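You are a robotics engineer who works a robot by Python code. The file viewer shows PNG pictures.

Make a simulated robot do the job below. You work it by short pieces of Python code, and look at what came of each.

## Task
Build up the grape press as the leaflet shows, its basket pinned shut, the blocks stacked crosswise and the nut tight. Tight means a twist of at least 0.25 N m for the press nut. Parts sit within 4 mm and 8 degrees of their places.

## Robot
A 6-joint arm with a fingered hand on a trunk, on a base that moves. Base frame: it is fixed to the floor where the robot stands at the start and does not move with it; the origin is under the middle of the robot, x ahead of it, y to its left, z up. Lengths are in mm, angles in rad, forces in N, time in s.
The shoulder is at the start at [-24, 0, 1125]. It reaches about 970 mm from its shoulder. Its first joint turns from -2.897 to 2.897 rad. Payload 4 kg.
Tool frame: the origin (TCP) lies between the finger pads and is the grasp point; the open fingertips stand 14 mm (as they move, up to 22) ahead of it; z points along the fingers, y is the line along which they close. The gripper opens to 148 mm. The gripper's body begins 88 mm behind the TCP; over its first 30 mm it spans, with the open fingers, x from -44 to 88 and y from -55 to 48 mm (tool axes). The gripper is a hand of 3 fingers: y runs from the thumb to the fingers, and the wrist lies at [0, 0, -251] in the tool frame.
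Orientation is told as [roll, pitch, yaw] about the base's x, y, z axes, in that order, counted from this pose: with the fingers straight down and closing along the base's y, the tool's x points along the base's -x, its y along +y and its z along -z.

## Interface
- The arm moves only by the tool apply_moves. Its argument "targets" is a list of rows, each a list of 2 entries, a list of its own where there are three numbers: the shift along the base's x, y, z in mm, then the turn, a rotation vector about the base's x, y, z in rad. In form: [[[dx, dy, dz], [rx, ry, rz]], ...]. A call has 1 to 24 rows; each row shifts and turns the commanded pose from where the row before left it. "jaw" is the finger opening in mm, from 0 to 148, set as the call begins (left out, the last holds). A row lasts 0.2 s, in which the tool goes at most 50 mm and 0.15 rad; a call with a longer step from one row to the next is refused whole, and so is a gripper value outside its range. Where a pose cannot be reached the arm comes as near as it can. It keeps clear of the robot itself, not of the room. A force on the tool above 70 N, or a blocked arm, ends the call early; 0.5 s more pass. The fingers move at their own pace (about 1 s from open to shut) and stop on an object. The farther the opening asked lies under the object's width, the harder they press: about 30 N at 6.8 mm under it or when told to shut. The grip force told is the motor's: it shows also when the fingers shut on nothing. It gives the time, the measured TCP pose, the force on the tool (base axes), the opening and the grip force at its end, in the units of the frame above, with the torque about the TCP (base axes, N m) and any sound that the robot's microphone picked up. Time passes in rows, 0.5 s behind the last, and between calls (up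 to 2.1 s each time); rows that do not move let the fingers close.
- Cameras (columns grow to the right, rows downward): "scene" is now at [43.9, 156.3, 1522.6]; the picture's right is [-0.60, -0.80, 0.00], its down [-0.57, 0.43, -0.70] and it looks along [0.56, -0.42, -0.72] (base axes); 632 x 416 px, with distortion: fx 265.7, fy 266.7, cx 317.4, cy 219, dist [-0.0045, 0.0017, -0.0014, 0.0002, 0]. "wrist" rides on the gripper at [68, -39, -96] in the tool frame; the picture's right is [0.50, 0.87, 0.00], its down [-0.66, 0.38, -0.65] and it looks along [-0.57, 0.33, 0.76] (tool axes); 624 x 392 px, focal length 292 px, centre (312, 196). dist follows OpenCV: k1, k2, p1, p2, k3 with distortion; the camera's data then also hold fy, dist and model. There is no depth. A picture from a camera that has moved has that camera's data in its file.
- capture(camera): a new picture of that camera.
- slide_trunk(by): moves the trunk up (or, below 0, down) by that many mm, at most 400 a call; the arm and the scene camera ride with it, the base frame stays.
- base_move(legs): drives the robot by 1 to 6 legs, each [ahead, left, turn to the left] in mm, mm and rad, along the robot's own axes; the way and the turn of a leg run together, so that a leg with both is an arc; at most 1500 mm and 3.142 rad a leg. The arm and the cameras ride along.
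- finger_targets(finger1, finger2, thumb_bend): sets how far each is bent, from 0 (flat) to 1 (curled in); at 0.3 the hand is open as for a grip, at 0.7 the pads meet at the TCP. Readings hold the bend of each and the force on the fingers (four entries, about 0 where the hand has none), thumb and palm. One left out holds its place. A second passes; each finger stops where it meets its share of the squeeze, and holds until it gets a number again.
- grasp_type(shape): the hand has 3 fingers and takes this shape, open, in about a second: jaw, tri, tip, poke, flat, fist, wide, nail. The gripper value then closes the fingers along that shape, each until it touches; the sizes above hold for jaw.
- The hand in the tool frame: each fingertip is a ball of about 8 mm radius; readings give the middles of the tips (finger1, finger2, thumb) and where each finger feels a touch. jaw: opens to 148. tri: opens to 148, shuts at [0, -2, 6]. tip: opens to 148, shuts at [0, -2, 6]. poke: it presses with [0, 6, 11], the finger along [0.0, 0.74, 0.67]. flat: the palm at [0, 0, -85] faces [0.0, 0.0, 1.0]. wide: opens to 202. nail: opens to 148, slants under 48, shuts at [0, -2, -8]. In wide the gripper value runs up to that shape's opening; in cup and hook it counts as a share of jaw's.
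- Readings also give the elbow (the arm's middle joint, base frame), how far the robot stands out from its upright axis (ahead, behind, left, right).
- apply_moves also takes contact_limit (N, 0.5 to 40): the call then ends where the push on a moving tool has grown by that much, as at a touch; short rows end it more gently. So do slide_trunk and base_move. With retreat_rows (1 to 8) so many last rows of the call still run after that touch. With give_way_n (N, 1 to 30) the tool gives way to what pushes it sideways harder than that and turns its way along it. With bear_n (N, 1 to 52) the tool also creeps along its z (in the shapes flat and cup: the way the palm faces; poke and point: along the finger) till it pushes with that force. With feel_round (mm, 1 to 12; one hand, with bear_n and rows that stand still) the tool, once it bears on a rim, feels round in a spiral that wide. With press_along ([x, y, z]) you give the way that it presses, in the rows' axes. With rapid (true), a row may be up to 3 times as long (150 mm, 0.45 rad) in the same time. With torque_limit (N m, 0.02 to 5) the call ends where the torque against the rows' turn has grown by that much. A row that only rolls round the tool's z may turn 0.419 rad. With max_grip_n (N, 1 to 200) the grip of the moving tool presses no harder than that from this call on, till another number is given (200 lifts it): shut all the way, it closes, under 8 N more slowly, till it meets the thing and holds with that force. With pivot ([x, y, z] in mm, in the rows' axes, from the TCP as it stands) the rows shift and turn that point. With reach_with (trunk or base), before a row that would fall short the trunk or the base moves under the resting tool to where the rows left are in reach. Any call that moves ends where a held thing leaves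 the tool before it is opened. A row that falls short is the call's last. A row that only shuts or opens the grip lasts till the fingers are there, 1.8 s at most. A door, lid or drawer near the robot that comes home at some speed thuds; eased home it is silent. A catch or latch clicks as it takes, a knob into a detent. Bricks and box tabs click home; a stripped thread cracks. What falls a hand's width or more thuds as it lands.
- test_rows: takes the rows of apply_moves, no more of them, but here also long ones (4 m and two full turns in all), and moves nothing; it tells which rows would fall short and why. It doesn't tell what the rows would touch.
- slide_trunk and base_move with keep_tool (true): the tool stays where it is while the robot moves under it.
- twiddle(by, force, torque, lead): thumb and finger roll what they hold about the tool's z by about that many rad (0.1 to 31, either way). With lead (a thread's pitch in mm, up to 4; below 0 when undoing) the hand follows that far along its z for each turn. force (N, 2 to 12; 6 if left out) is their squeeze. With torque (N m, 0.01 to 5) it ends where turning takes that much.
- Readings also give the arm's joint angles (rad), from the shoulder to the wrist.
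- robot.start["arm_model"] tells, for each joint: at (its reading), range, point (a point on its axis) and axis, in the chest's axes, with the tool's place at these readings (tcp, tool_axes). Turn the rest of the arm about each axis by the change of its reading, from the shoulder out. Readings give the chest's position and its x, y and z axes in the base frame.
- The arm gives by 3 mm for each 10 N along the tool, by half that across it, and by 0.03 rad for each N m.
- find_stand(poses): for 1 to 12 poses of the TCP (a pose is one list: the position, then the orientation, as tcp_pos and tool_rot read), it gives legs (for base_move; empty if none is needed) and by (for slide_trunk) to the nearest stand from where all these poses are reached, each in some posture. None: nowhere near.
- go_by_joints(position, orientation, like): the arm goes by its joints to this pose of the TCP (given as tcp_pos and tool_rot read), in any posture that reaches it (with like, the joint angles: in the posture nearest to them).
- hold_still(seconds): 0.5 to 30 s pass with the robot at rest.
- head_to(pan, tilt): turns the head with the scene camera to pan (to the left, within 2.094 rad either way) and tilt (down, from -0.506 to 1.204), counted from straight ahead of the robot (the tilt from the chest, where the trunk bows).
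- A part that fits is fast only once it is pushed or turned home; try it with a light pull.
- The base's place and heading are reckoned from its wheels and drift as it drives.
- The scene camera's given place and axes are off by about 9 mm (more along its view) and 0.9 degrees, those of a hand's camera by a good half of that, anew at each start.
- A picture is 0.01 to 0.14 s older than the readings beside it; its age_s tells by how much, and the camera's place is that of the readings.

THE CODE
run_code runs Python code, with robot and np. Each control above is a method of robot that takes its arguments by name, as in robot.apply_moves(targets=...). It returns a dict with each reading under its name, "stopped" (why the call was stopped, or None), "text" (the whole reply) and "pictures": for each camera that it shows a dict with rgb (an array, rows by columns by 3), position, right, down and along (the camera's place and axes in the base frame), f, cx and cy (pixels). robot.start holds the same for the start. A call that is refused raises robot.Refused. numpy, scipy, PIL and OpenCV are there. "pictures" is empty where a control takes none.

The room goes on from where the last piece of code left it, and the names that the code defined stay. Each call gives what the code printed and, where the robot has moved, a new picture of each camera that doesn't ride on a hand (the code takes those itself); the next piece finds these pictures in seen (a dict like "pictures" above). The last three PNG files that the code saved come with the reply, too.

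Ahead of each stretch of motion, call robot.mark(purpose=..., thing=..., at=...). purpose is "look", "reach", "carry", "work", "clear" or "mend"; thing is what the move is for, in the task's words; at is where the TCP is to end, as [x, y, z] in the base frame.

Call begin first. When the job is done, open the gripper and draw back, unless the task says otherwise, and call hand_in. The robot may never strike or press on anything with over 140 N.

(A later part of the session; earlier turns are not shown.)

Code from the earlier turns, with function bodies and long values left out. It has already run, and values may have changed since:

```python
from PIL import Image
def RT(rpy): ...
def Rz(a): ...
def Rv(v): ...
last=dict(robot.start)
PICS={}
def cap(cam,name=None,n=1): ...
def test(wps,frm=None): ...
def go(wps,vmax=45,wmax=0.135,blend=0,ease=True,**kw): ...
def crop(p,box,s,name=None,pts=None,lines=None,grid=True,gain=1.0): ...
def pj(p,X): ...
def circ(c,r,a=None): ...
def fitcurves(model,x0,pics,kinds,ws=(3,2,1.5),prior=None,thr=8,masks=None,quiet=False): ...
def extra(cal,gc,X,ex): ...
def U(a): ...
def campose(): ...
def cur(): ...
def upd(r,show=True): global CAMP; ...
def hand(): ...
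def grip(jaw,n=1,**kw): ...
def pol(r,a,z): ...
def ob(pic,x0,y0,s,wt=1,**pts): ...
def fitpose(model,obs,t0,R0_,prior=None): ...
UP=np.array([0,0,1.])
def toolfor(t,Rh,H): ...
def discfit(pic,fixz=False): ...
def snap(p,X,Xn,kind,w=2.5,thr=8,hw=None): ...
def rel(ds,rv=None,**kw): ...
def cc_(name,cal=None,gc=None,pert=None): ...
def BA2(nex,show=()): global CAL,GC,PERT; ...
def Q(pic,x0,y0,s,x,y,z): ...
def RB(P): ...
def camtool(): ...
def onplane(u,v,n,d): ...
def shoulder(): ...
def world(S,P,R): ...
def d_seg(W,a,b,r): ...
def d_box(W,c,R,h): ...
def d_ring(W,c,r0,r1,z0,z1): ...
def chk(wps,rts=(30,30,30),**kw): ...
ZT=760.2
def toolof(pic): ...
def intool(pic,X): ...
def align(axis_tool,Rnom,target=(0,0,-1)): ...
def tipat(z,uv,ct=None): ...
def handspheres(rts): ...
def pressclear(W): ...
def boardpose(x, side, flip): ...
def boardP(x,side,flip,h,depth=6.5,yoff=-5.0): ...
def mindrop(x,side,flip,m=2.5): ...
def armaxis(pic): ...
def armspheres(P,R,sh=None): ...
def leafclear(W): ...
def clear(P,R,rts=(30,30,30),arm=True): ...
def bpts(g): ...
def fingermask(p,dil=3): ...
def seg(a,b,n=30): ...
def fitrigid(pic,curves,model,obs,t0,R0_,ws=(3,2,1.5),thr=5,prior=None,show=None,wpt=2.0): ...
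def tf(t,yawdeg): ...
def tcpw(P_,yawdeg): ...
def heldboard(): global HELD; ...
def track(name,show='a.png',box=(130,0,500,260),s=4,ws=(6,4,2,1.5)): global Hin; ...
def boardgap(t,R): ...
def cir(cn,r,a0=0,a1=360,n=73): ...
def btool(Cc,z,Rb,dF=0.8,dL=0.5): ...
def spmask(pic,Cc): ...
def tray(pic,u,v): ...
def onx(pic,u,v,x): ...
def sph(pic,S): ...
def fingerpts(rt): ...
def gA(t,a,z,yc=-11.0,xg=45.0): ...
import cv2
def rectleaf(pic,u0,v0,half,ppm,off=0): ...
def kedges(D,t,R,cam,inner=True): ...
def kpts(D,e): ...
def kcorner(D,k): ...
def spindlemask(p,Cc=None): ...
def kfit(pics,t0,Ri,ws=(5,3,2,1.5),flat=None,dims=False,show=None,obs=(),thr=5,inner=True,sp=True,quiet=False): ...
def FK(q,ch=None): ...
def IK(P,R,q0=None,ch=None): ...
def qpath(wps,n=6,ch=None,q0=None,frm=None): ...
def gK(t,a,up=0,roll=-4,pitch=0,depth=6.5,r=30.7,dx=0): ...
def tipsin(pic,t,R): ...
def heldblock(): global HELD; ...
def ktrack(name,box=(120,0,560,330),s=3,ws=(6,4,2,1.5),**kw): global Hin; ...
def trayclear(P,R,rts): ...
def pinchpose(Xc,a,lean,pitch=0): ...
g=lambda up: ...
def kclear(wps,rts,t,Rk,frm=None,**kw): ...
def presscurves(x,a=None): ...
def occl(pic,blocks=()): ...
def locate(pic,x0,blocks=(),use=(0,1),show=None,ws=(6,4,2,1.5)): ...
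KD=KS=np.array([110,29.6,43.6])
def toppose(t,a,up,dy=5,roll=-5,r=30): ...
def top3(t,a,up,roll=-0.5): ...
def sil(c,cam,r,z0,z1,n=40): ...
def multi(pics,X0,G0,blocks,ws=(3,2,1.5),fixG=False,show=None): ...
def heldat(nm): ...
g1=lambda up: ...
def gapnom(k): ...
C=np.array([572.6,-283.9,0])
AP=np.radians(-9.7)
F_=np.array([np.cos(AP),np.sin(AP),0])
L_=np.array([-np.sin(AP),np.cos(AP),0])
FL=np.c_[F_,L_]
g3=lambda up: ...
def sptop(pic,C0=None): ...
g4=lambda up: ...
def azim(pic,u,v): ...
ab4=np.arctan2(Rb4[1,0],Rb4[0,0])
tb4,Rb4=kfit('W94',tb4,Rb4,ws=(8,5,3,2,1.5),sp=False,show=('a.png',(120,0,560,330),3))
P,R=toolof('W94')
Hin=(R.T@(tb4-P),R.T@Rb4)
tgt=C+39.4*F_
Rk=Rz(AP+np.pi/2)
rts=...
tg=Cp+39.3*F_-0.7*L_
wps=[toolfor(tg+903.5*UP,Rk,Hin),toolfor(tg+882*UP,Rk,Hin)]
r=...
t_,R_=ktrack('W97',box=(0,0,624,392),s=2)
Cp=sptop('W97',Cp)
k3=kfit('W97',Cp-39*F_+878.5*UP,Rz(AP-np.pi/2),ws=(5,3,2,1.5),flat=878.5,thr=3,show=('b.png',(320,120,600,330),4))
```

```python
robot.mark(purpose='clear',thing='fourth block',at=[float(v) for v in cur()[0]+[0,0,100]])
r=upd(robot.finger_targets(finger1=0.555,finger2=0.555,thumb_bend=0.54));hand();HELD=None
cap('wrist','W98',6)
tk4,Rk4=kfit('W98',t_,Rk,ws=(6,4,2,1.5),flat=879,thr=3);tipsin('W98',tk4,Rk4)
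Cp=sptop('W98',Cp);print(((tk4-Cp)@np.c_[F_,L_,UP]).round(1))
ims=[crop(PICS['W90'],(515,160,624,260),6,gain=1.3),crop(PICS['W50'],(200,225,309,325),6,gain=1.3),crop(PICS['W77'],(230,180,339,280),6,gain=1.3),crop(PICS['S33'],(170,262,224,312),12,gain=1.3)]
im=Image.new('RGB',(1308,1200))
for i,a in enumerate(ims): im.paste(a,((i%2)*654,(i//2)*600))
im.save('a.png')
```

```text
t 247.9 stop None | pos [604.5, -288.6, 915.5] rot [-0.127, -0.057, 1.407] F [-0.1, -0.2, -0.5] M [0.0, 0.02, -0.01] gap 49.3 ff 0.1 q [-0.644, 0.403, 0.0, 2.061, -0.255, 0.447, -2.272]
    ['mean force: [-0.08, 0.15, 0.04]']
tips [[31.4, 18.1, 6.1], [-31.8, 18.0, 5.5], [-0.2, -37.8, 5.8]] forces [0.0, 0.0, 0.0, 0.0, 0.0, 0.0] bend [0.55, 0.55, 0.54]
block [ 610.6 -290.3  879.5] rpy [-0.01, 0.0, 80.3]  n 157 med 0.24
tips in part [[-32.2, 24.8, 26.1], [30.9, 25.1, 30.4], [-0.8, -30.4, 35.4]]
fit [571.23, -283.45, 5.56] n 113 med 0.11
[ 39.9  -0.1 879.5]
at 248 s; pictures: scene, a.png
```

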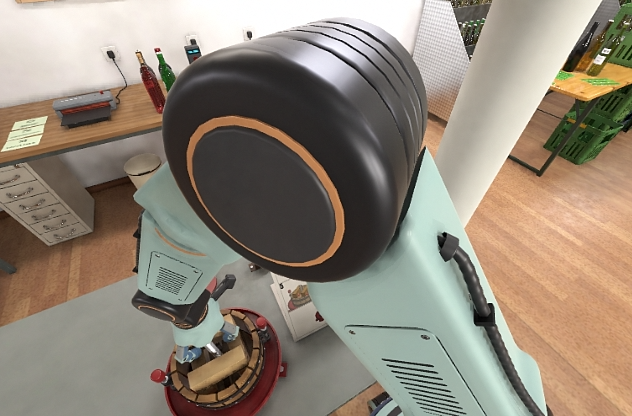

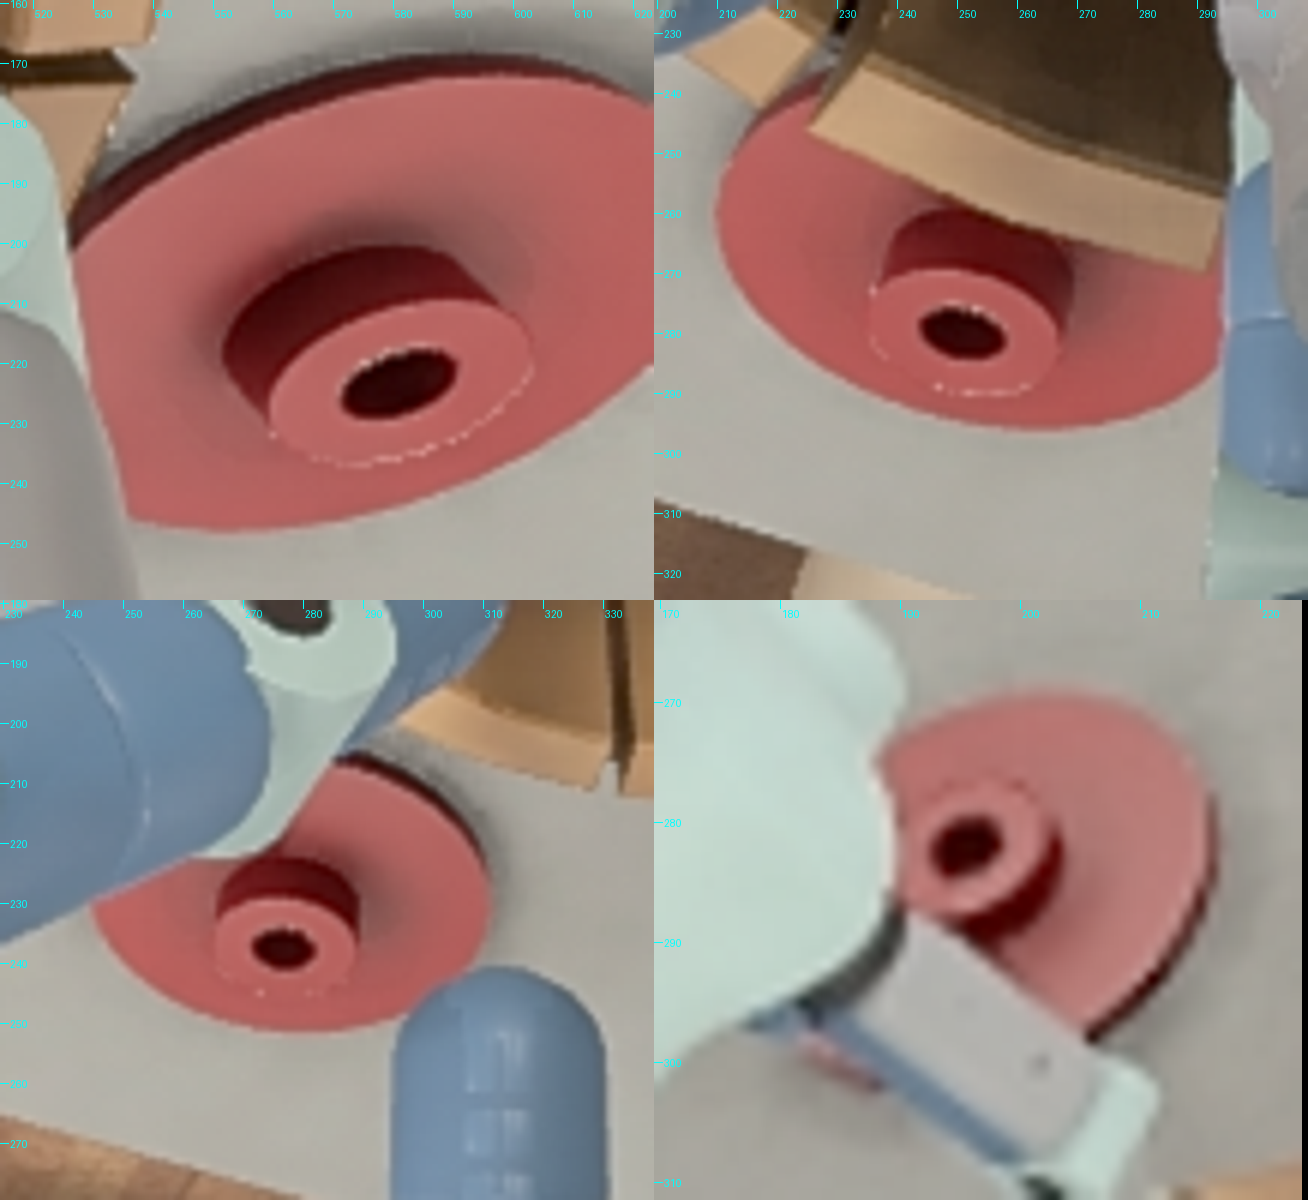

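```python
def platecurves(x,cam,R=np.eye(3),z0=None):
    t=np.array([x[0],x[1],ZT if z0 is None else z0]);Rd,td,rh,hh,r0=x[2:7];d=R.T@(np.array(cam)-t);a=np.arctan2(d[1],d[0]);near=a+np.linspace(-1.15,1.15,50)
    cs=[circ([0,0,td],Rd,np.linspace(0,2*np.pi,160)),circ([0,0,0],Rd,near),circ([0,0,td],rh,near),circ([0,0,hh],rh,a+np.linspace(-1.3,1.3,40)),circ([0,0,hh],r0,np.linspace(0,2*np.pi,50))]
    return [c@R.T+t for c in cs]
for nm in ('W90','W91'):
    c=cc_(nm);m=fingermask(c)
    h=Q('W90',515,160,6,400,384,784)
    px=fitcurves(lambda x:platecurves(x,c['position']),[h[0],h[1],55,6,21,25,9.5],[nm],['e']*5,ws=(4,3,2,1.5),thr=6,masks=lambda ip,j,o:~m[o[:,2].round().astype(int).clip(0,391),o[:,1].round().astype(int).clip(0,623)])
crop(c,(515,160,624,280),8,'a.png',lines=[pj(c,k) for k in platecurves(px,c['position'])])
ims=[crop(PICS['W81'],(0,10,170,120),4,gain=1.3),crop(PICS['W77'],(535,30,624,125),5,gain=1.3),crop(PICS['W78'],(140,100,210,260),4,gain=1.3),crop(PICS['W42'],(0,0,140,60),5,gain=1.3)]
im=Image.new('RGB',(1450,800));im.paste(ims[0],(0,0));im.paste(ims[1],(700,0));im.paste(ims[2],(1160,0));im.paste(ims[3],(0,480));im.save('b.png')
```

```text
fit [847.83, -309.23, 55.87, 7.5, 19.72, 23.57, 8.67] n 257 med 0.10
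fit [849.03, -307.52, 56.01, 7.6, 19.92, 23.65, 8.73] n 232 med 0.11
at 248 s; pictures: a.png, b.png
```

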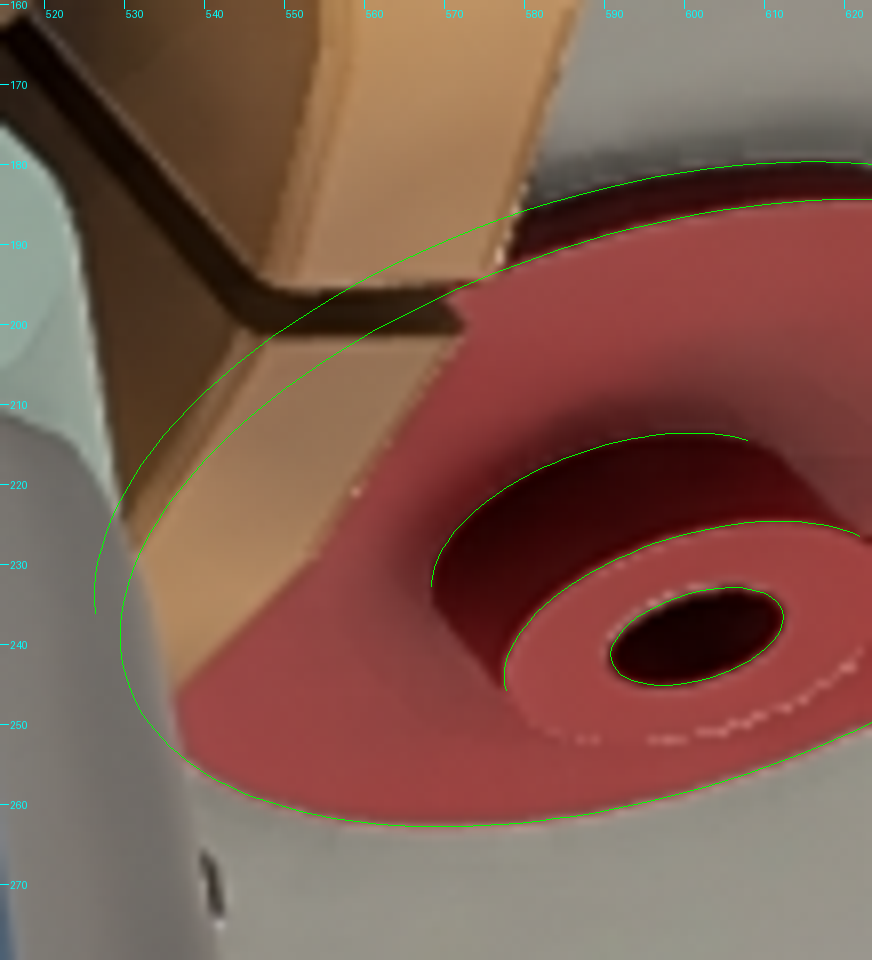

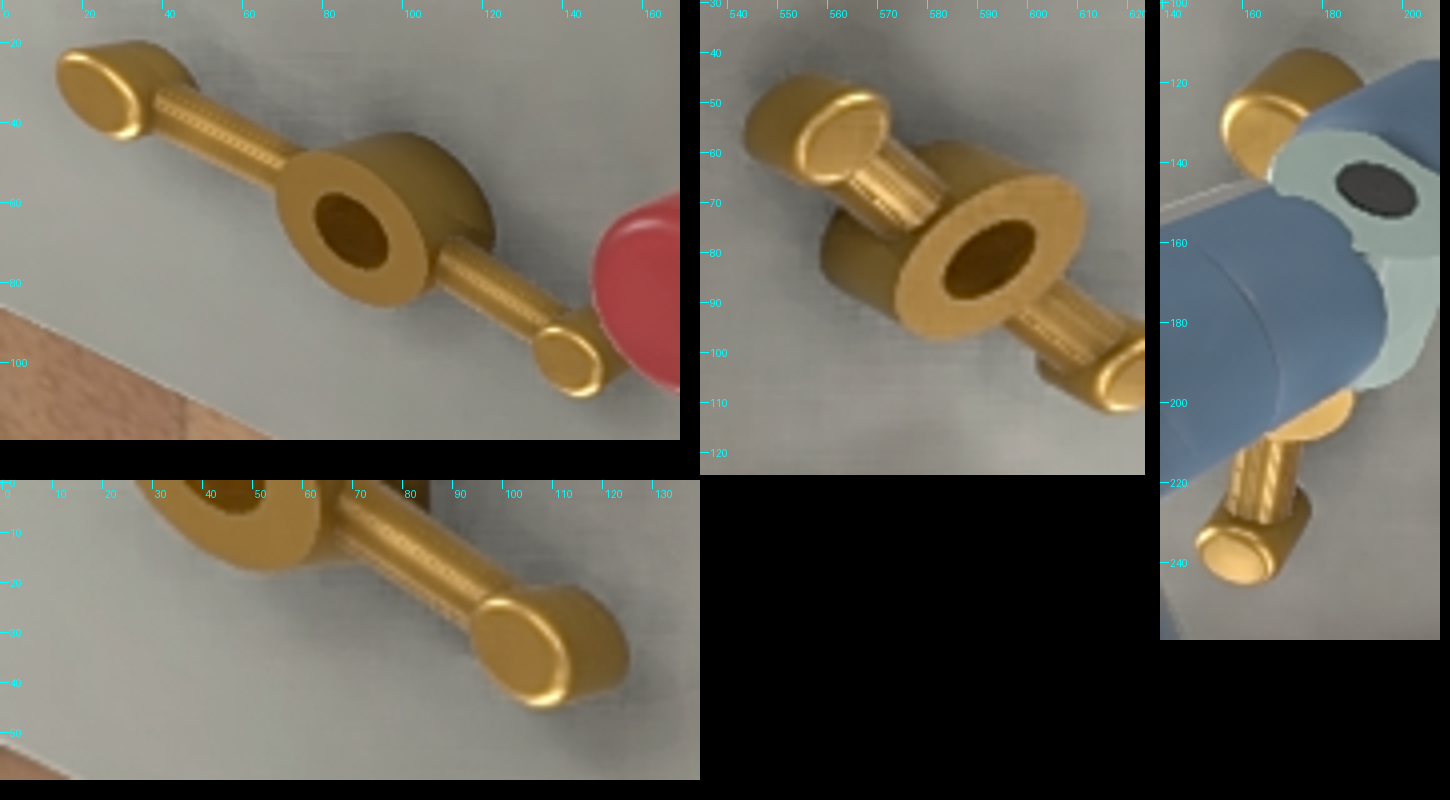

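```python
P,R=cur();tp_=np.array([848.3,-308.5,ZT]);Rp=RT([0,0,np.radians(76)]);PD=np.array([56,7.7,19.9,23.8,8.8])
w=[(P-2*F_+35*UP,R),(P-1*F_+88*UP,RT([-0.08,-0.03,1.39])),(np.array([720,-298,985.]),Rp),(np.array([835,-307,880.]),Rp),(tp_+70*UP,Rp)]
chk(w,(41,41,41),blend=12);qpath(w)
robot.mark(purpose='reach',thing='red plate',at=[float(v) for v in tp_+26*UP])
r=go(w,vmax=40,blend=12,jaw=62);hand()
cap('wrist','W99',5)
def fitplate(nm,x0,flat=True,Ri=np.eye(3),ws=(8,5,3,2,1.5),dims=False,show=((100,0,560,330),3),sp=False):
    c=cc_(nm);m=fingermask(c)|(spindlemask(c) if sp else False)
    def mod(x): return platecurves(np.r_[x[:2],x[5:]],c['position'],Rv(np.array([x[3],x[4],0])/1000)@Ri,x[2])
    pr=lambda x:np.r_[(x[5:]-PD)*(0.3 if dims else 30),((x[2]-ZT)*(2 if dims else .5),x[3],x[4]) if flat else ()]
    x=fitcurves(mod,np.r_[x0,0,0,PD],[nm],['e']*5,ws=ws,thr=5,prior=pr,masks=lambda ip,j,o:~m[o[:,2].round().astype(int).clip(0,391),o[:,1].round().astype(int).clip(0,623)])
    crop(c,show[0],show[1],'a.png',lines=[pj(c,k) for k in mod(x)],gain=1.2);return x[:3],Rv(np.array([x[3],x[4],0])/1000)@Ri,x[5:]
tp_,Rp_,pd=fitplate('W99',tp_,dims=True);tipsin('W99',tp_,np.eye(3))
```

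```text
{'leaf': 86, 'spindle': 19, 'basket': 22, 'pins': 44, 'table': 55, 'reach': 436} max reach 693
[ 601. -290.  951.] [-0.65, 0.33, 0.0, 2.06, -0.23, 0.53, -2.3] 0.0
[ 602. -290. 1004.] [-0.66, 0.26, 0.0, 1.96, -0.16, 0.74, -2.35] 0.0
[ 720. -298.  985.] [-0.53, 0.56, 0.0, 1.48, -0.08, 0.99, -2.48] 0.0
[ 835. -307.  880.] [-0.45, 1.0, 0.0, 0.92, -0.06, 1.1, -2.58] 0.0
[ 848. -308.  830.] [-0.43, 1.13, 0.0, 0.8, -0.06, 1.09, -2.59] 0.0
t 251.0 stop None | pos [849.7, -308.4, 829.4] rot [0.008, 0.0, 1.329] F [-0.3, 0.9, 0.4] M [0.0, 0.04, -0.04] gap 61.5 ff 0.1 q [-0.435, 1.145, 0.0, 0.773, -0.059, 1.112, -2.599]
    ["joints allow a turn about the tool's z of: [5.585, -0.349]"]
tips [[34.3, 20.3, 6.4], [-34.0, 18.7, 6.7], [0.3, -39.0, 6.5]] forces [0.1, 0.0, 0.1, 0.0, 0.1, 0.0] bend [0.53, 0.53, 0.54]
fit [848.2, -308.51, 760.2, 0.14, -0.16, 56.23, 6.9, 20.06, 23.2, 8.98] n 266 med 0.19
tips in part [[-26.9, -28.8, 63.9], [-9.0, 37.2, 63.5], [38.8, -10.0, 63.3]]
at 251 s; pictures: scene, a.png
```

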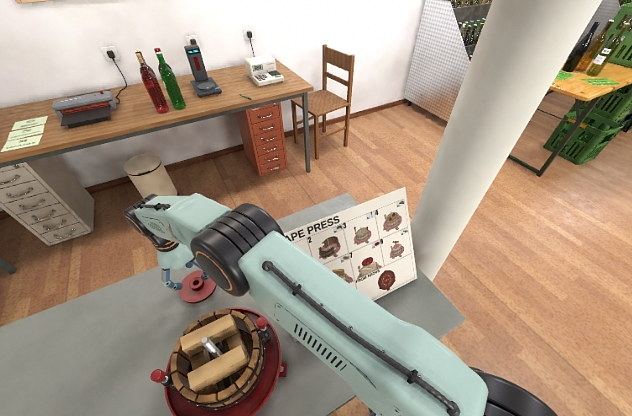

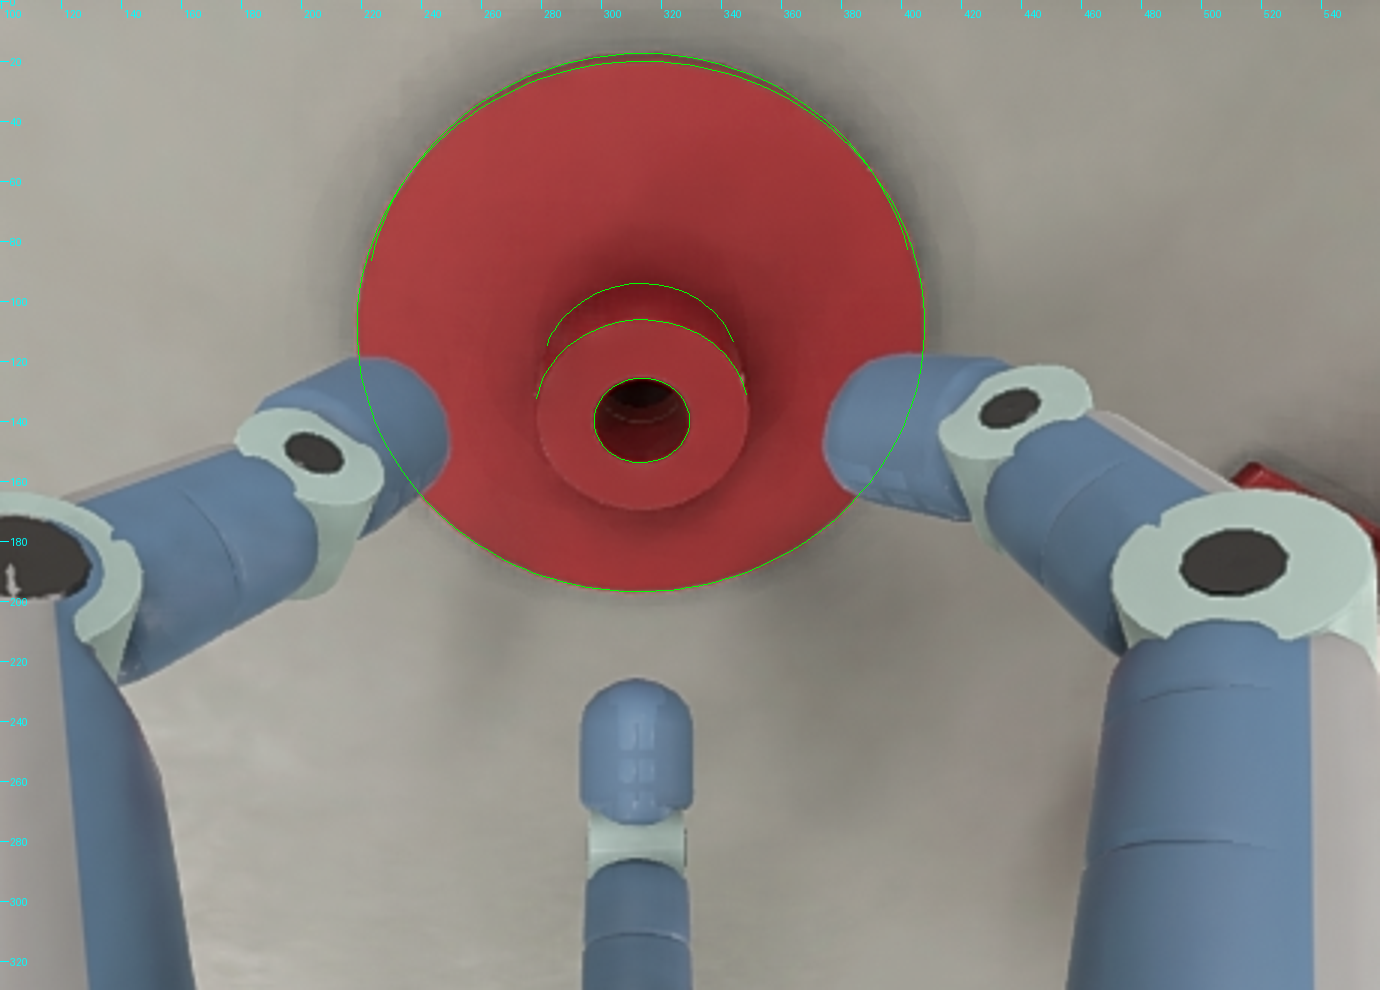

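```python
PD=np.array([56.2,7.2,20.0,23.4,9.0])
r=go([(tp_+(18.6+6.4)*UP,Rp)],vmax=5.5,contact_limit=2.5);hand()
r=grip(24,2,max_grip_n=24)
cap('wrist','W100',5);tp_,Rp_,_=fitplate('W100',tp_,flat=False,show=((100,0,560,330),3));tipsin('W100',tp_,Rp_)
P,R=toolof('W100');Hin=(R.T@(tp_-P),R.T@Rp_)
def ptrack(nm,**kw):
    global Hin
    cap('wrist',nm,5);P,R=toolof(nm);t,Rr,_=fitplate(nm,P+R@Hin[0],flat=False,Ri=R@Hin[1],**kw)
    H=(R.T@(t-P),R.T@Rr);print('in hand',H[0],'change',H[0]-Hin[0],'axis',Rr[:,2].round(3).tolist());Hin=H;tipsin(nm,t,Rr);return t,Rr
if min(last['finger forces'][i] for i in (0,1,4))>3:
    robot.mark(purpose='carry',thing='red plate',at=[float(v) for v in C+947*UP])
    r=rel([3*UP,5*UP,3*UP,0*UP,0*UP,0*UP]);hand()
    t_,R_=ptrack('W101')
```

```text
t 253.5 stop None | pos [848.4, -307.1, 785.0] rot [0.001, 0.0, 1.321] F [0.1, -0.3, -0.2] M [-0.01, 0.03, 0.01] gap 61.5 ff 0.1 q [-0.431, 1.22, 0.0, 0.75, -0.063, 1.052, -2.59]
    ["joints allow a turn about the tool's z of: [5.585, -0.349]"]
tips [[34.3, 20.3, 6.4], [-34.0, 18.7, 6.7], [0.3, -39.0, 6.5]] forces [0.2, 0.0, 0.1, 0.0, 0.0, 0.0] bend [0.53, 0.53, 0.54]
t 255.2 stop None | pos [849.3, -307.1, 783.9] rot [-0.001, 0.0, 1.323] F [1.5, 0.5, -0.5] M [0.02, -0.01, 0.04] gap 32.9 ff 20.5 q [-0.431, 1.222, 0.0, 0.749, -0.063, 1.052, -2.592]
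    ['mean force: [0.9, 0.13, 0.09]', 'touch: [[18.2, 10.8, 5.8], [-15.9, 9.7, 4.5], [0.7, -18.5, 5.8]]', "joints allow a turn about the tool's z of: [5.585, -0.349]"]
tips [[22.3, 12.9, 5.0], [-20.5, 12.5, 4.1], [0.6, -23.2, 6.4]] forces [20.0, 19.4, 0.0, 0.0, 21.9, 0.1] bend [0.61, 0.62, 0.61]
fit [848.4, -308.05, 759.04, 2.72, -0.74, 56.2, 7.2, 20.01, 23.4, 8.93] n 229 med 0.19
tips in part [[-17.0, -18.2, 19.5], [-6.1, 23.2, 20.3], [23.4, -6.0, 18.0]]
t 256.6 stop None | pos [849.6, -307.4, 795.2] rot [0.001, 0.0, 1.321] F [-0.4, -0.9, -6.1] M [0.0, -0.03, 0.01] gap 33.2 ff 24.1 q [-0.433, 1.199, 0.0, 0.761, -0.063, 1.063, -2.59]
    ['mean force: [0.35, 0.25, -6.76]', 'touch: [[18.1, 11.5, 4.8], [-16.1, 9.8, 4.7], [0.2, -17.7, 6.0]]', "joints allow a turn about the tool's z of: [5.585, -0.349]"]
tips [[22.3, 12.9, 5.0], [-20.4, 11.8, 4.7], [0.6, -23.2, 6.4]] forces [21.3, 21.4, 0.0, 0.1, 22.2, 0.0] bend [0.61, 0.62, 0.61]
fit [848.24, -309.2, 770.86, 0.06, -3.48, 56.2, 7.2, 20.01, 23.4, 8.95] n 232 med 0.19
in hand [ 0.3  1.1 24.8] change [-0.2  0.2  0.4] axis [-0.002, -0.002, 1.0]
tips in part [[-16.7, -18.4, 19.9], [-5.2, 22.7, 20.0], [23.6, -6.2, 18.3]]
at 257 s; pictures: scene, a.png
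```

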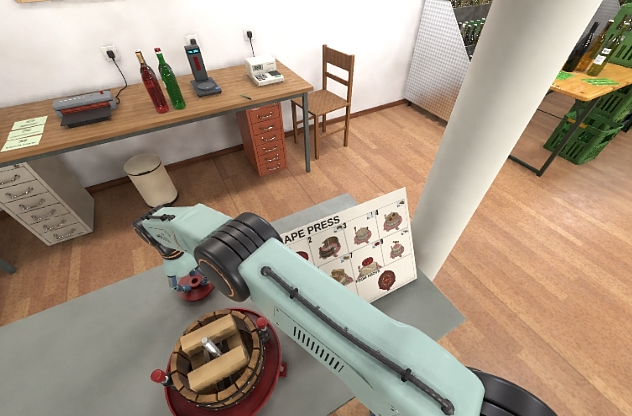

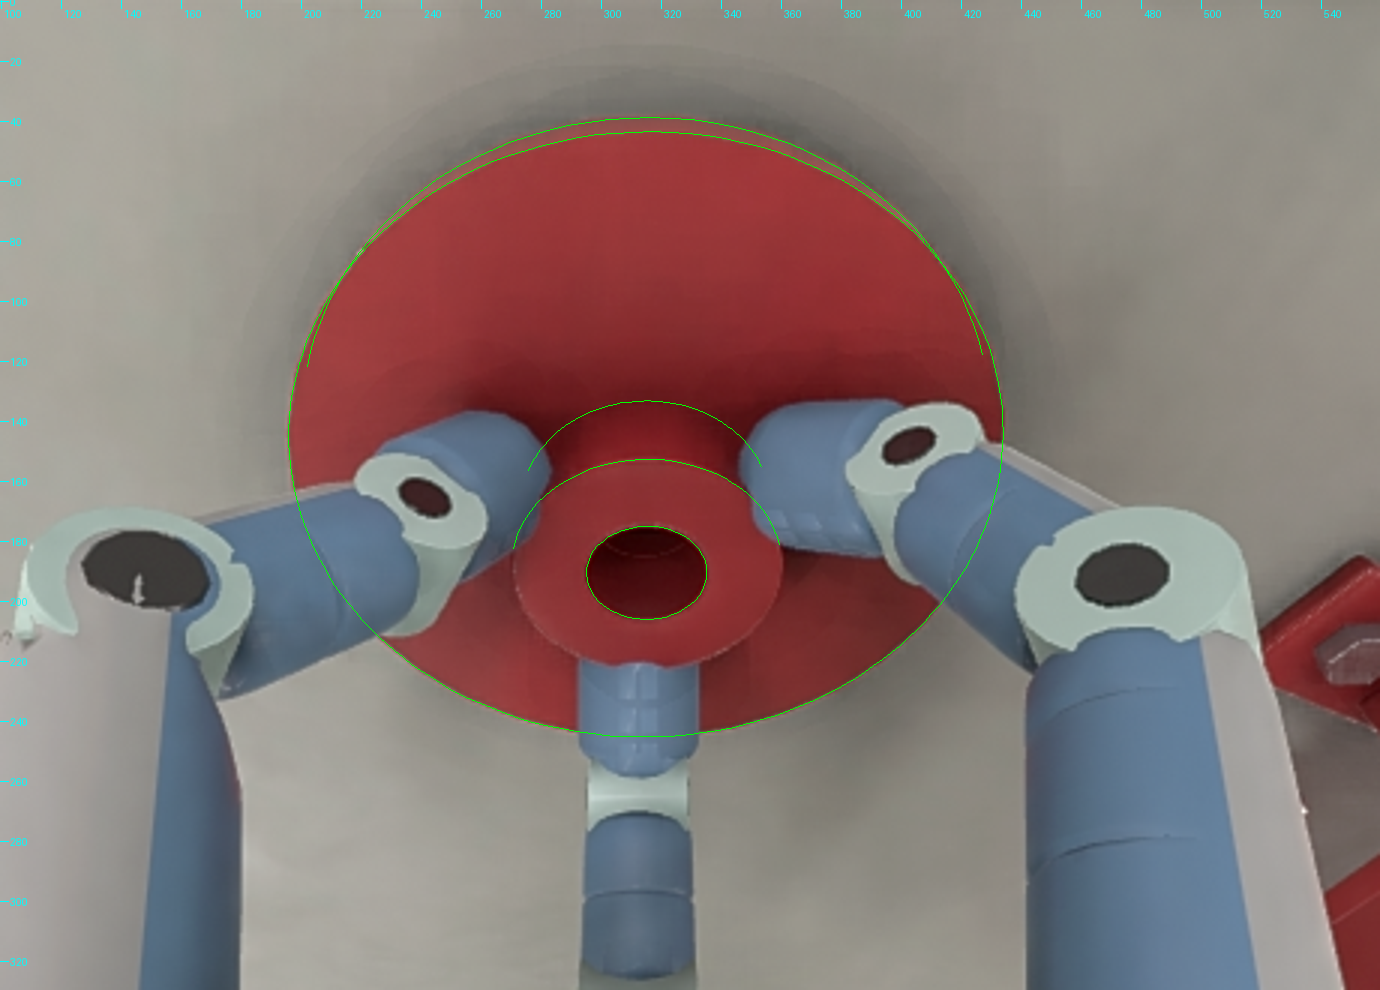

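```python
upd(robot.hold_still(seconds=4));hand()
t_,R_=ptrack('W102')
```

```text
t 260.6 stop None | pos [849.6, -307.4, 795.1] rot [0.001, 0.0, 1.321] F [0.6, -0.2, -7.5] M [0.03, 0.0, -0.02] gap 33.2 ff 24.2 q [-0.431, 1.199, 0.0, 0.761, -0.063, 1.063, -2.59]
    ['mean force: [0.05, 0.0, -6.53]', 'touch: [[18.0, 10.9, 5.4], [-17.1, 10.3, 5.6], [0.0, -17.9, 6.0]]']
tips [[22.3, 12.9, 5.0], [-21.0, 12.4, 5.1], [0.6, -23.2, 6.4]] forces [21.2, 20.8, 0.0, 0.0, 22.3, 0.0] bend [0.61, 0.62, 0.61]
fit [848.3, -309.26, 770.76, -0.29, 1.93, 56.2, 7.2, 20.01, 23.4, 8.97] n 230 med 0.17
in hand [ 0.3  1.1 24.8] change [ 0.1 -0.1  0. ] axis [0.0, -0.002, 1.0]
tips in part [[-16.8, -18.3, 19.9], [-5.7, 23.5, 19.7], [23.5, -6.2, 18.4]]
at 261 s; pictures: scene, a.png
```

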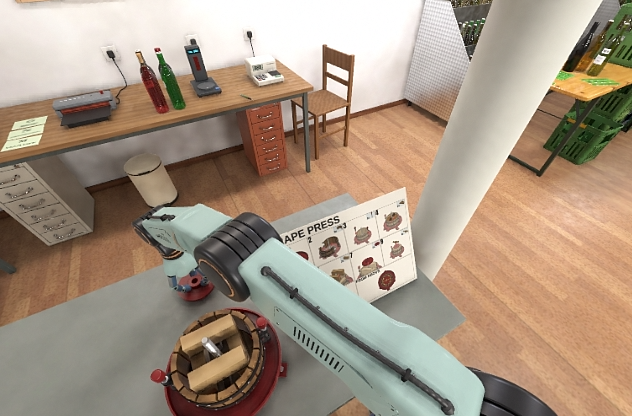

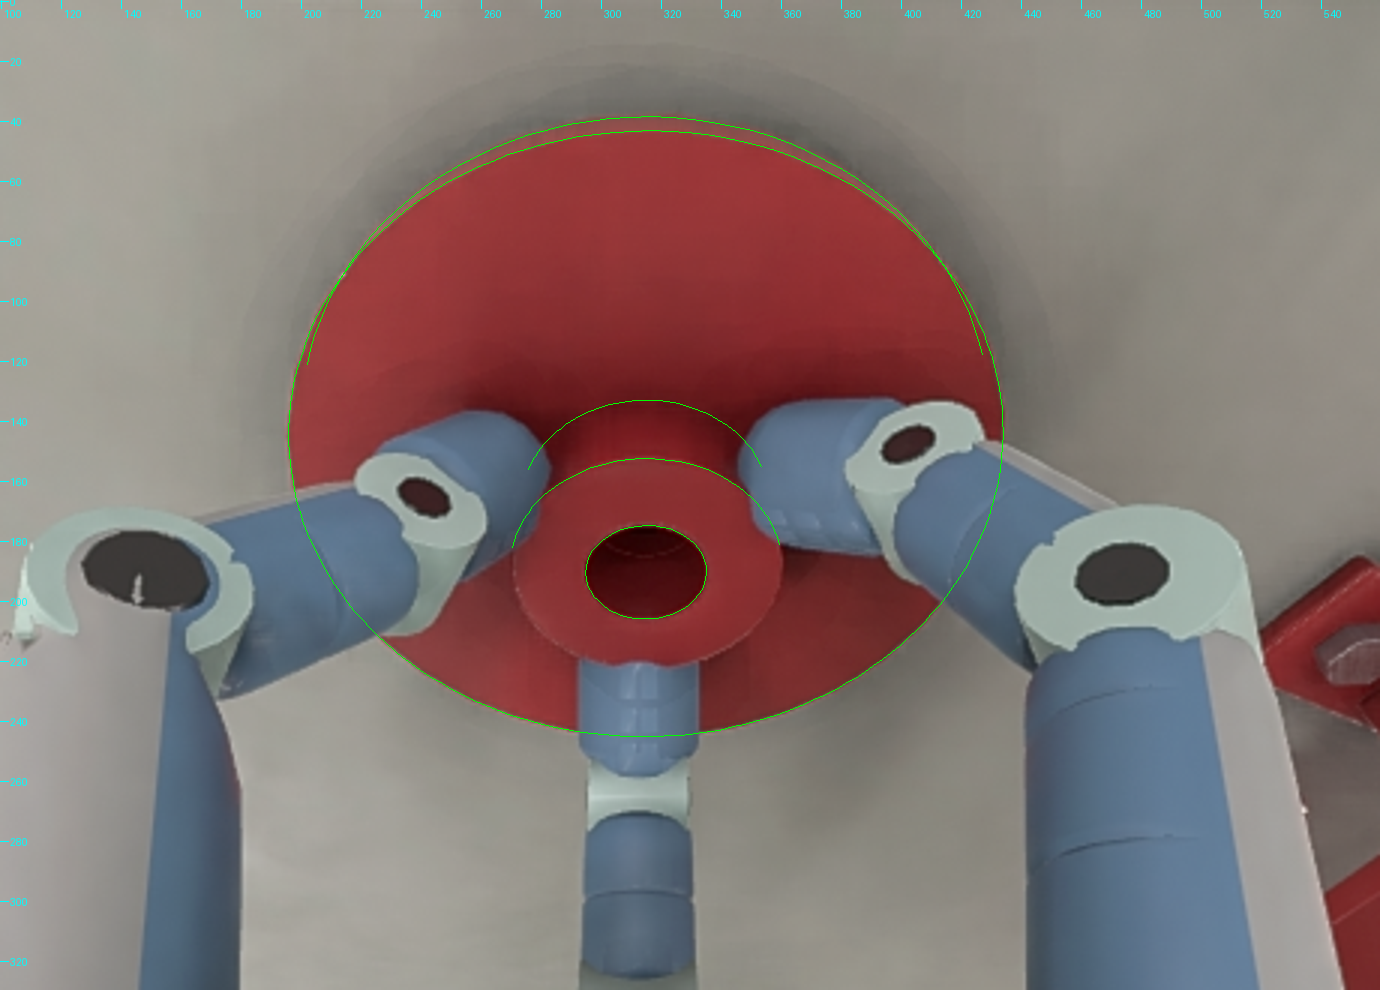

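```python
ps_=np.vstack([circ([0,0,3.6],r_,np.linspace(0,2*np.pi,n,endpoint=False)) for r_,n in ((52,36),(38,24),(24,12))]);HELD=np.c_[ps_@Hin[1].T+Hin[0],np.full(len(ps_),5)]
C=np.array([572.2,-284.1,0]);Rt=RT([0,0,np.radians(80)])
def ptool(t,Rt=Rt):
    ax=Rt@Hin[1][:,2];Rn=Rv(np.cross(ax,UP))@Rt;return (np.array(t,float)-Rn@Hin[0],Rn)
wps=[ptool([835,-307,860]),ptool([745,-298,965]),ptool(C+60*F_+992*UP),ptool(C+990*UP),ptool(C+977*UP)]
chk(wps,(24,24,24),blend=14)
r=go(wps,vmax=26,blend=14);hand()
t_,R_=ptrack('W103',show=((0,0,624,392),2))
```

```text
{'leaf': 109, 'spindle': 18, 'basket': 60, 'pins': 68, 'table': 23, 'reach': 463} max reach 693
t 264.8 stop None | pos [573.6, -283.2, 1003.5] rot [-0.001, 0.002, 1.395] F [-0.4, 0.3, -5.2] M [0.01, -0.02, -0.01] gap 33.2 ff 24.4 q [-0.691, 0.255, 0.0, 1.969, -0.119, 0.82, -2.356]
    ['touch: [[18.0, 11.3, 5.0], [-17.3, 10.0, 4.7], [0.5, -18.5, 5.7]]', "joints allow a turn about the tool's z of: [5.236, -0.524]"]
tips [[22.3, 12.9, 5.0], [-21.0, 12.4, 5.1], [0.6, -23.2, 6.4]] forces [21.0, 20.6, 0.0, 0.0, 21.9, 0.1] bend [0.61, 0.62, 0.61]
fit [572.26, -283.01, 976.6, 4.64, 4.87, 56.2, 7.2, 20.01, 23.4, 8.94] n 219 med 0.19
in hand [ 0.3  1.1 25. ] change [-0.   0.1  0.2] axis [0.002, -0.005, 1.0]
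tips in part [[-16.9, -18.3, 20.1], [-5.8, 23.6, 19.7], [23.5, -6.1, 18.7]]
at 265 s; pictures: scene, a.png
```

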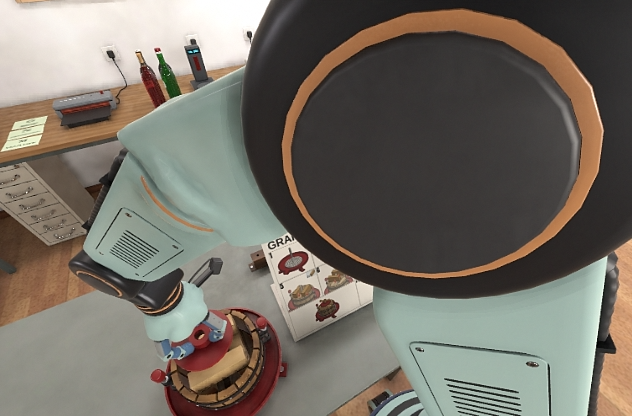

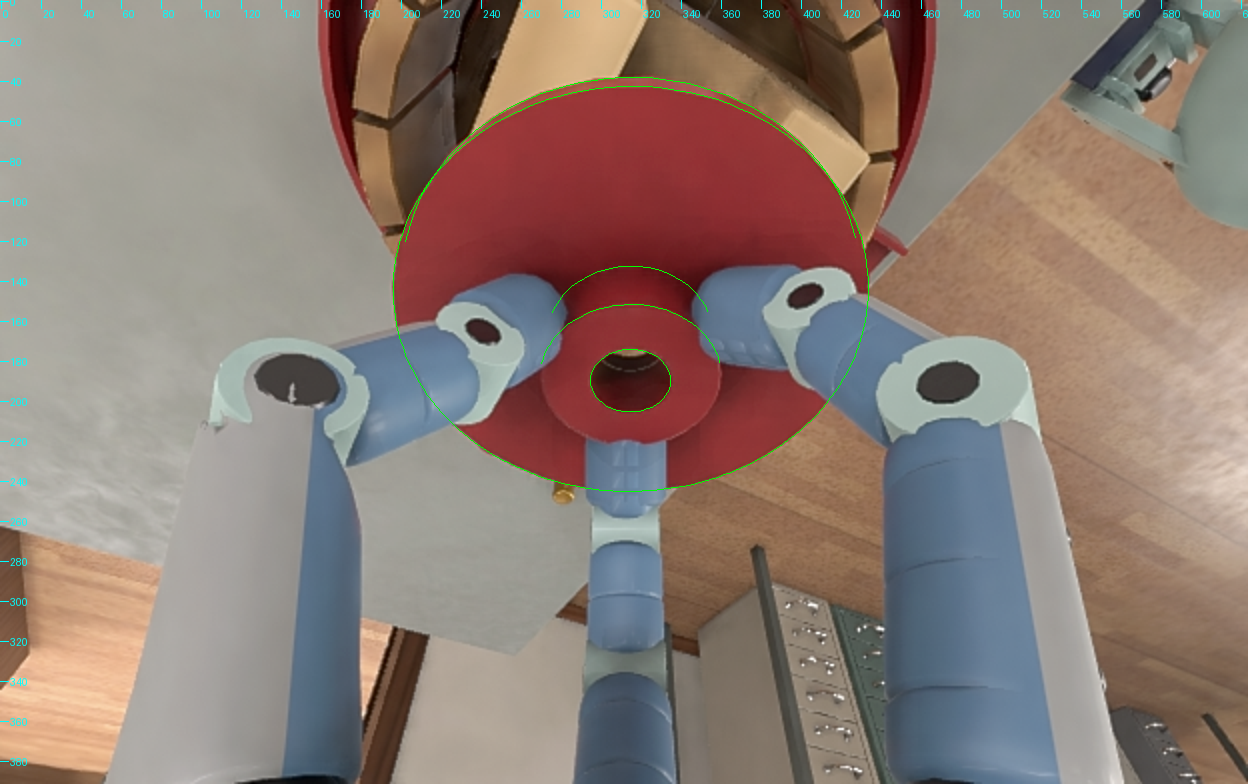

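```python
def pmask(nm,t,R):
    p=cc_(nm);m=fingermask(p).astype(np.uint8);X=np.vstack([circ([0,0,z],59) for z in (0,8)])@R.T+t;cv2.fillConvexPoly(m,cv2.convexHull(pj(p,X).astype(np.int32)),1);return m>0
rel3=(-38.4*F_-1.0*L_,Rz(np.radians(-99.2)));rel4=(39.9*F_-0.1*L_,Rz(np.radians(80.3)))
def stackcurves(x,cam):
    c=np.array([x[0],x[1],x[2]]);out=[circ(c+824.1*UP,132.3,np.linspace(0,2*np.pi,400))]
    for d,Rr in (rel3,rel4):
        t=c+d+879.3*UP
        out+=[kpts(KS,e)@Rr.T+t for e in [(0,[1,2],-1,1,0),(0,[1,2],1,1,0),(1,[0,2],-1,1,0),(1,[0,2],1,1,0)]]
    return out
def stackfit(nm,m,x0=None,ws=(4,3,2,1.5),show=((140,0,490,200),4)):
    c=cc_(nm);im=c['rgb'].astype(int);red=cv2.dilate(((im[...,0]-im[...,1])>35).astype(np.uint8)&((im[...,1]-im[...,2])<14).astype(np.uint8),np.ones((3,3),np.uint8))>0
    def mk(ip,j,o):
        iv,iu=o[:,2].round().astype(int).clip(0,391),o[:,1].round().astype(int).clip(0,623);return ~m[iv,iu]&(red[iv,iu] if j==0 else True)
    x=fitcurves(lambda x:stackcurves(x,c['position']),[C[0],C[1],0] if x0 is None else x0,[nm],['e']*9,ws=ws,thr=8,prior=lambda x:[x[2]*0.7],masks=mk)
    crop(c,show[0],show[1],'b.png',lines=[pj(c,k) for k in stackcurves(x,c['position'])],gain=1.2);return x
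x=stackfit('W103',pmask('W103',t_,R_));print('plate minus axis',(t_-x).round(1))
```

```text
fit [573.24, -282.94, -0.36] n 109 med 0.19
plate minus axis [ -1.   -0.1 977. ]
at 265 s; pictures: b.png
```

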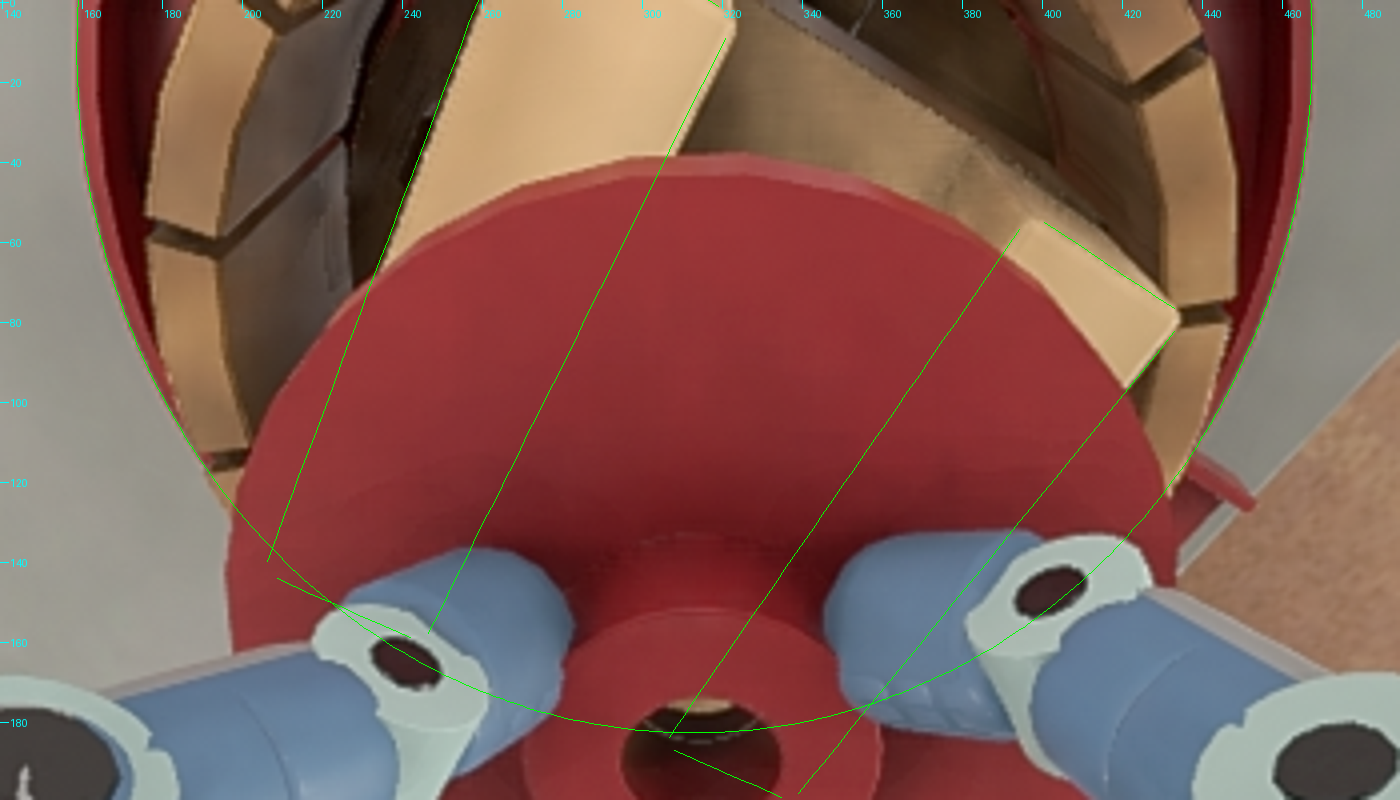

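```python
Cp=np.r_[x[:2],0];Rt=cur()[1]
r=go([ptool(Cp+972.5*UP,Rt),ptool(Cp+950*UP,Rt)],vmax=4,contact_limit=4,ease=False);hand()
t_,R_=ptrack('W104',show=((200,100,430,260),5))
Cp=sptop('W104',t_);print((t_-Cp).round(1))
```

```text
t 266.7 stop None | pos [573.5, -282.4, 976.2] rot [-0.008, 0.005, 1.396] F [-0.1, 0.4, -6.4] M [-0.03, 0.01, 0.02] gap 33.2 ff 23.9 q [-0.691, 0.302, 0.0, 1.993, -0.138, 0.745, -2.335]
    ['touch: [[17.8, 11.3, 5.0], [-16.6, 10.2, 5.3], [0.1, -18.1, 6.4]]', "joints allow a turn about the tool's z of: [5.236, -0.698]"]
tips [[22.3, 12.9, 5.0], [-21.0, 12.4, 5.1], [0.6, -23.2, 6.4]] forces [21.0, 20.6, 0.0, 0.1, 21.9, 0.0] bend [0.61, 0.62, 0.61]
fit [571.49, -283.67, 950.13, -1.3, 0.12, 56.2, 7.2, 20.27, 23.4, 8.95] n 220 med 0.20
in hand [ 0.3  1.1 25. ] change [ 0.  0. -0.] axis [-0.005, 0.002, 1.0]
tips in part [[-16.9, -18.3, 20.0], [-5.7, 23.6, 19.7], [23.5, -6.1, 18.7]]
fit [572.2, -284.44, 5.6] n 114 med 0.16
[ -0.7   0.8 950.1]
at 267 s; pictures: scene, a.png
```

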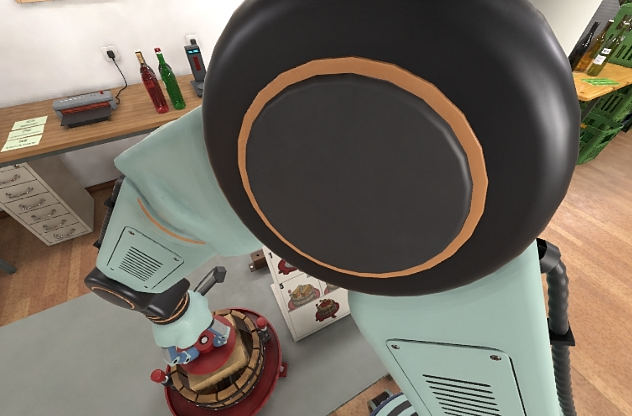

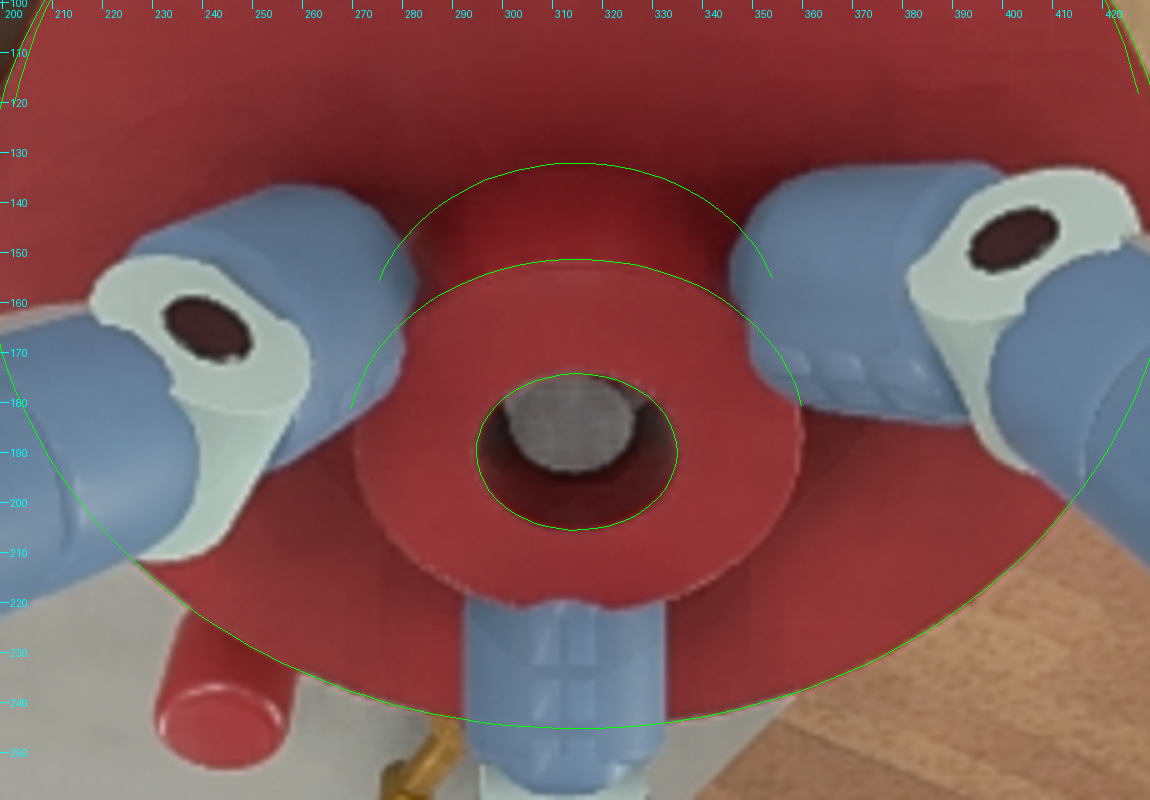

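```python
r=rel([[0.4,-0.3,-4.5]]+[-4.5*UP]*4+[-2*UP,-1.5*UP,-1.5*UP,-1.5*UP,-1.5*UP],contact_limit=6);hand()
t_,R_=ptrack('W105',show=((100,0,560,330),3))
```

```text
t 269.4 stop stopped in row 10: the force on the tool changed by as much as was asked; the commanded pose now lies on the row's line, as far along as the tool got | pos [574.1, -282.9, 947.5] rot [-0.008, 0.005, 1.396] F [0.2, -0.6, -5.1] M [0.03, -0.02, 0.02] gap 33.5 ff 23.7 q [-0.684, 0.353, 0.0, 2.011, -0.15, 0.679, -2.327]
    ['touch: [[18.0, 10.0, 5.3], [-15.6, 8.2, 5.3], [-0.4, -17.9, 5.9]]', "joints allow a turn about the tool's z of: [5.236, -0.698]", "stopped in row 10: the force on the tool changed by as much as was asked; the commanded pose now lies on the row's line, as far along as the tool got"]
tips [[22.3, 12.9, 5.0], [-21.0, 12.4, 5.1], [0.6, -23.2, 6.4]] forces [22.5, 22.0, 0.0, 0.0, 22.9, 0.1] bend [0.61, 0.62, 0.61]
fit [572.83, -282.79, 923.45, 8.91, 5.01, 56.2, 7.2, 20.0, 23.4, 8.68] n 205 med 0.24
in hand [ 0.3  1.  25. ] change [-0.  -0.2  0. ] axis [0.001, -0.008, 1.0]
tips in part [[-17.1, -18.1, 20.1], [-6.0, 23.8, 19.5], [23.2, -5.9, 18.9]]
at 269 s; pictures: scene, a.png
```

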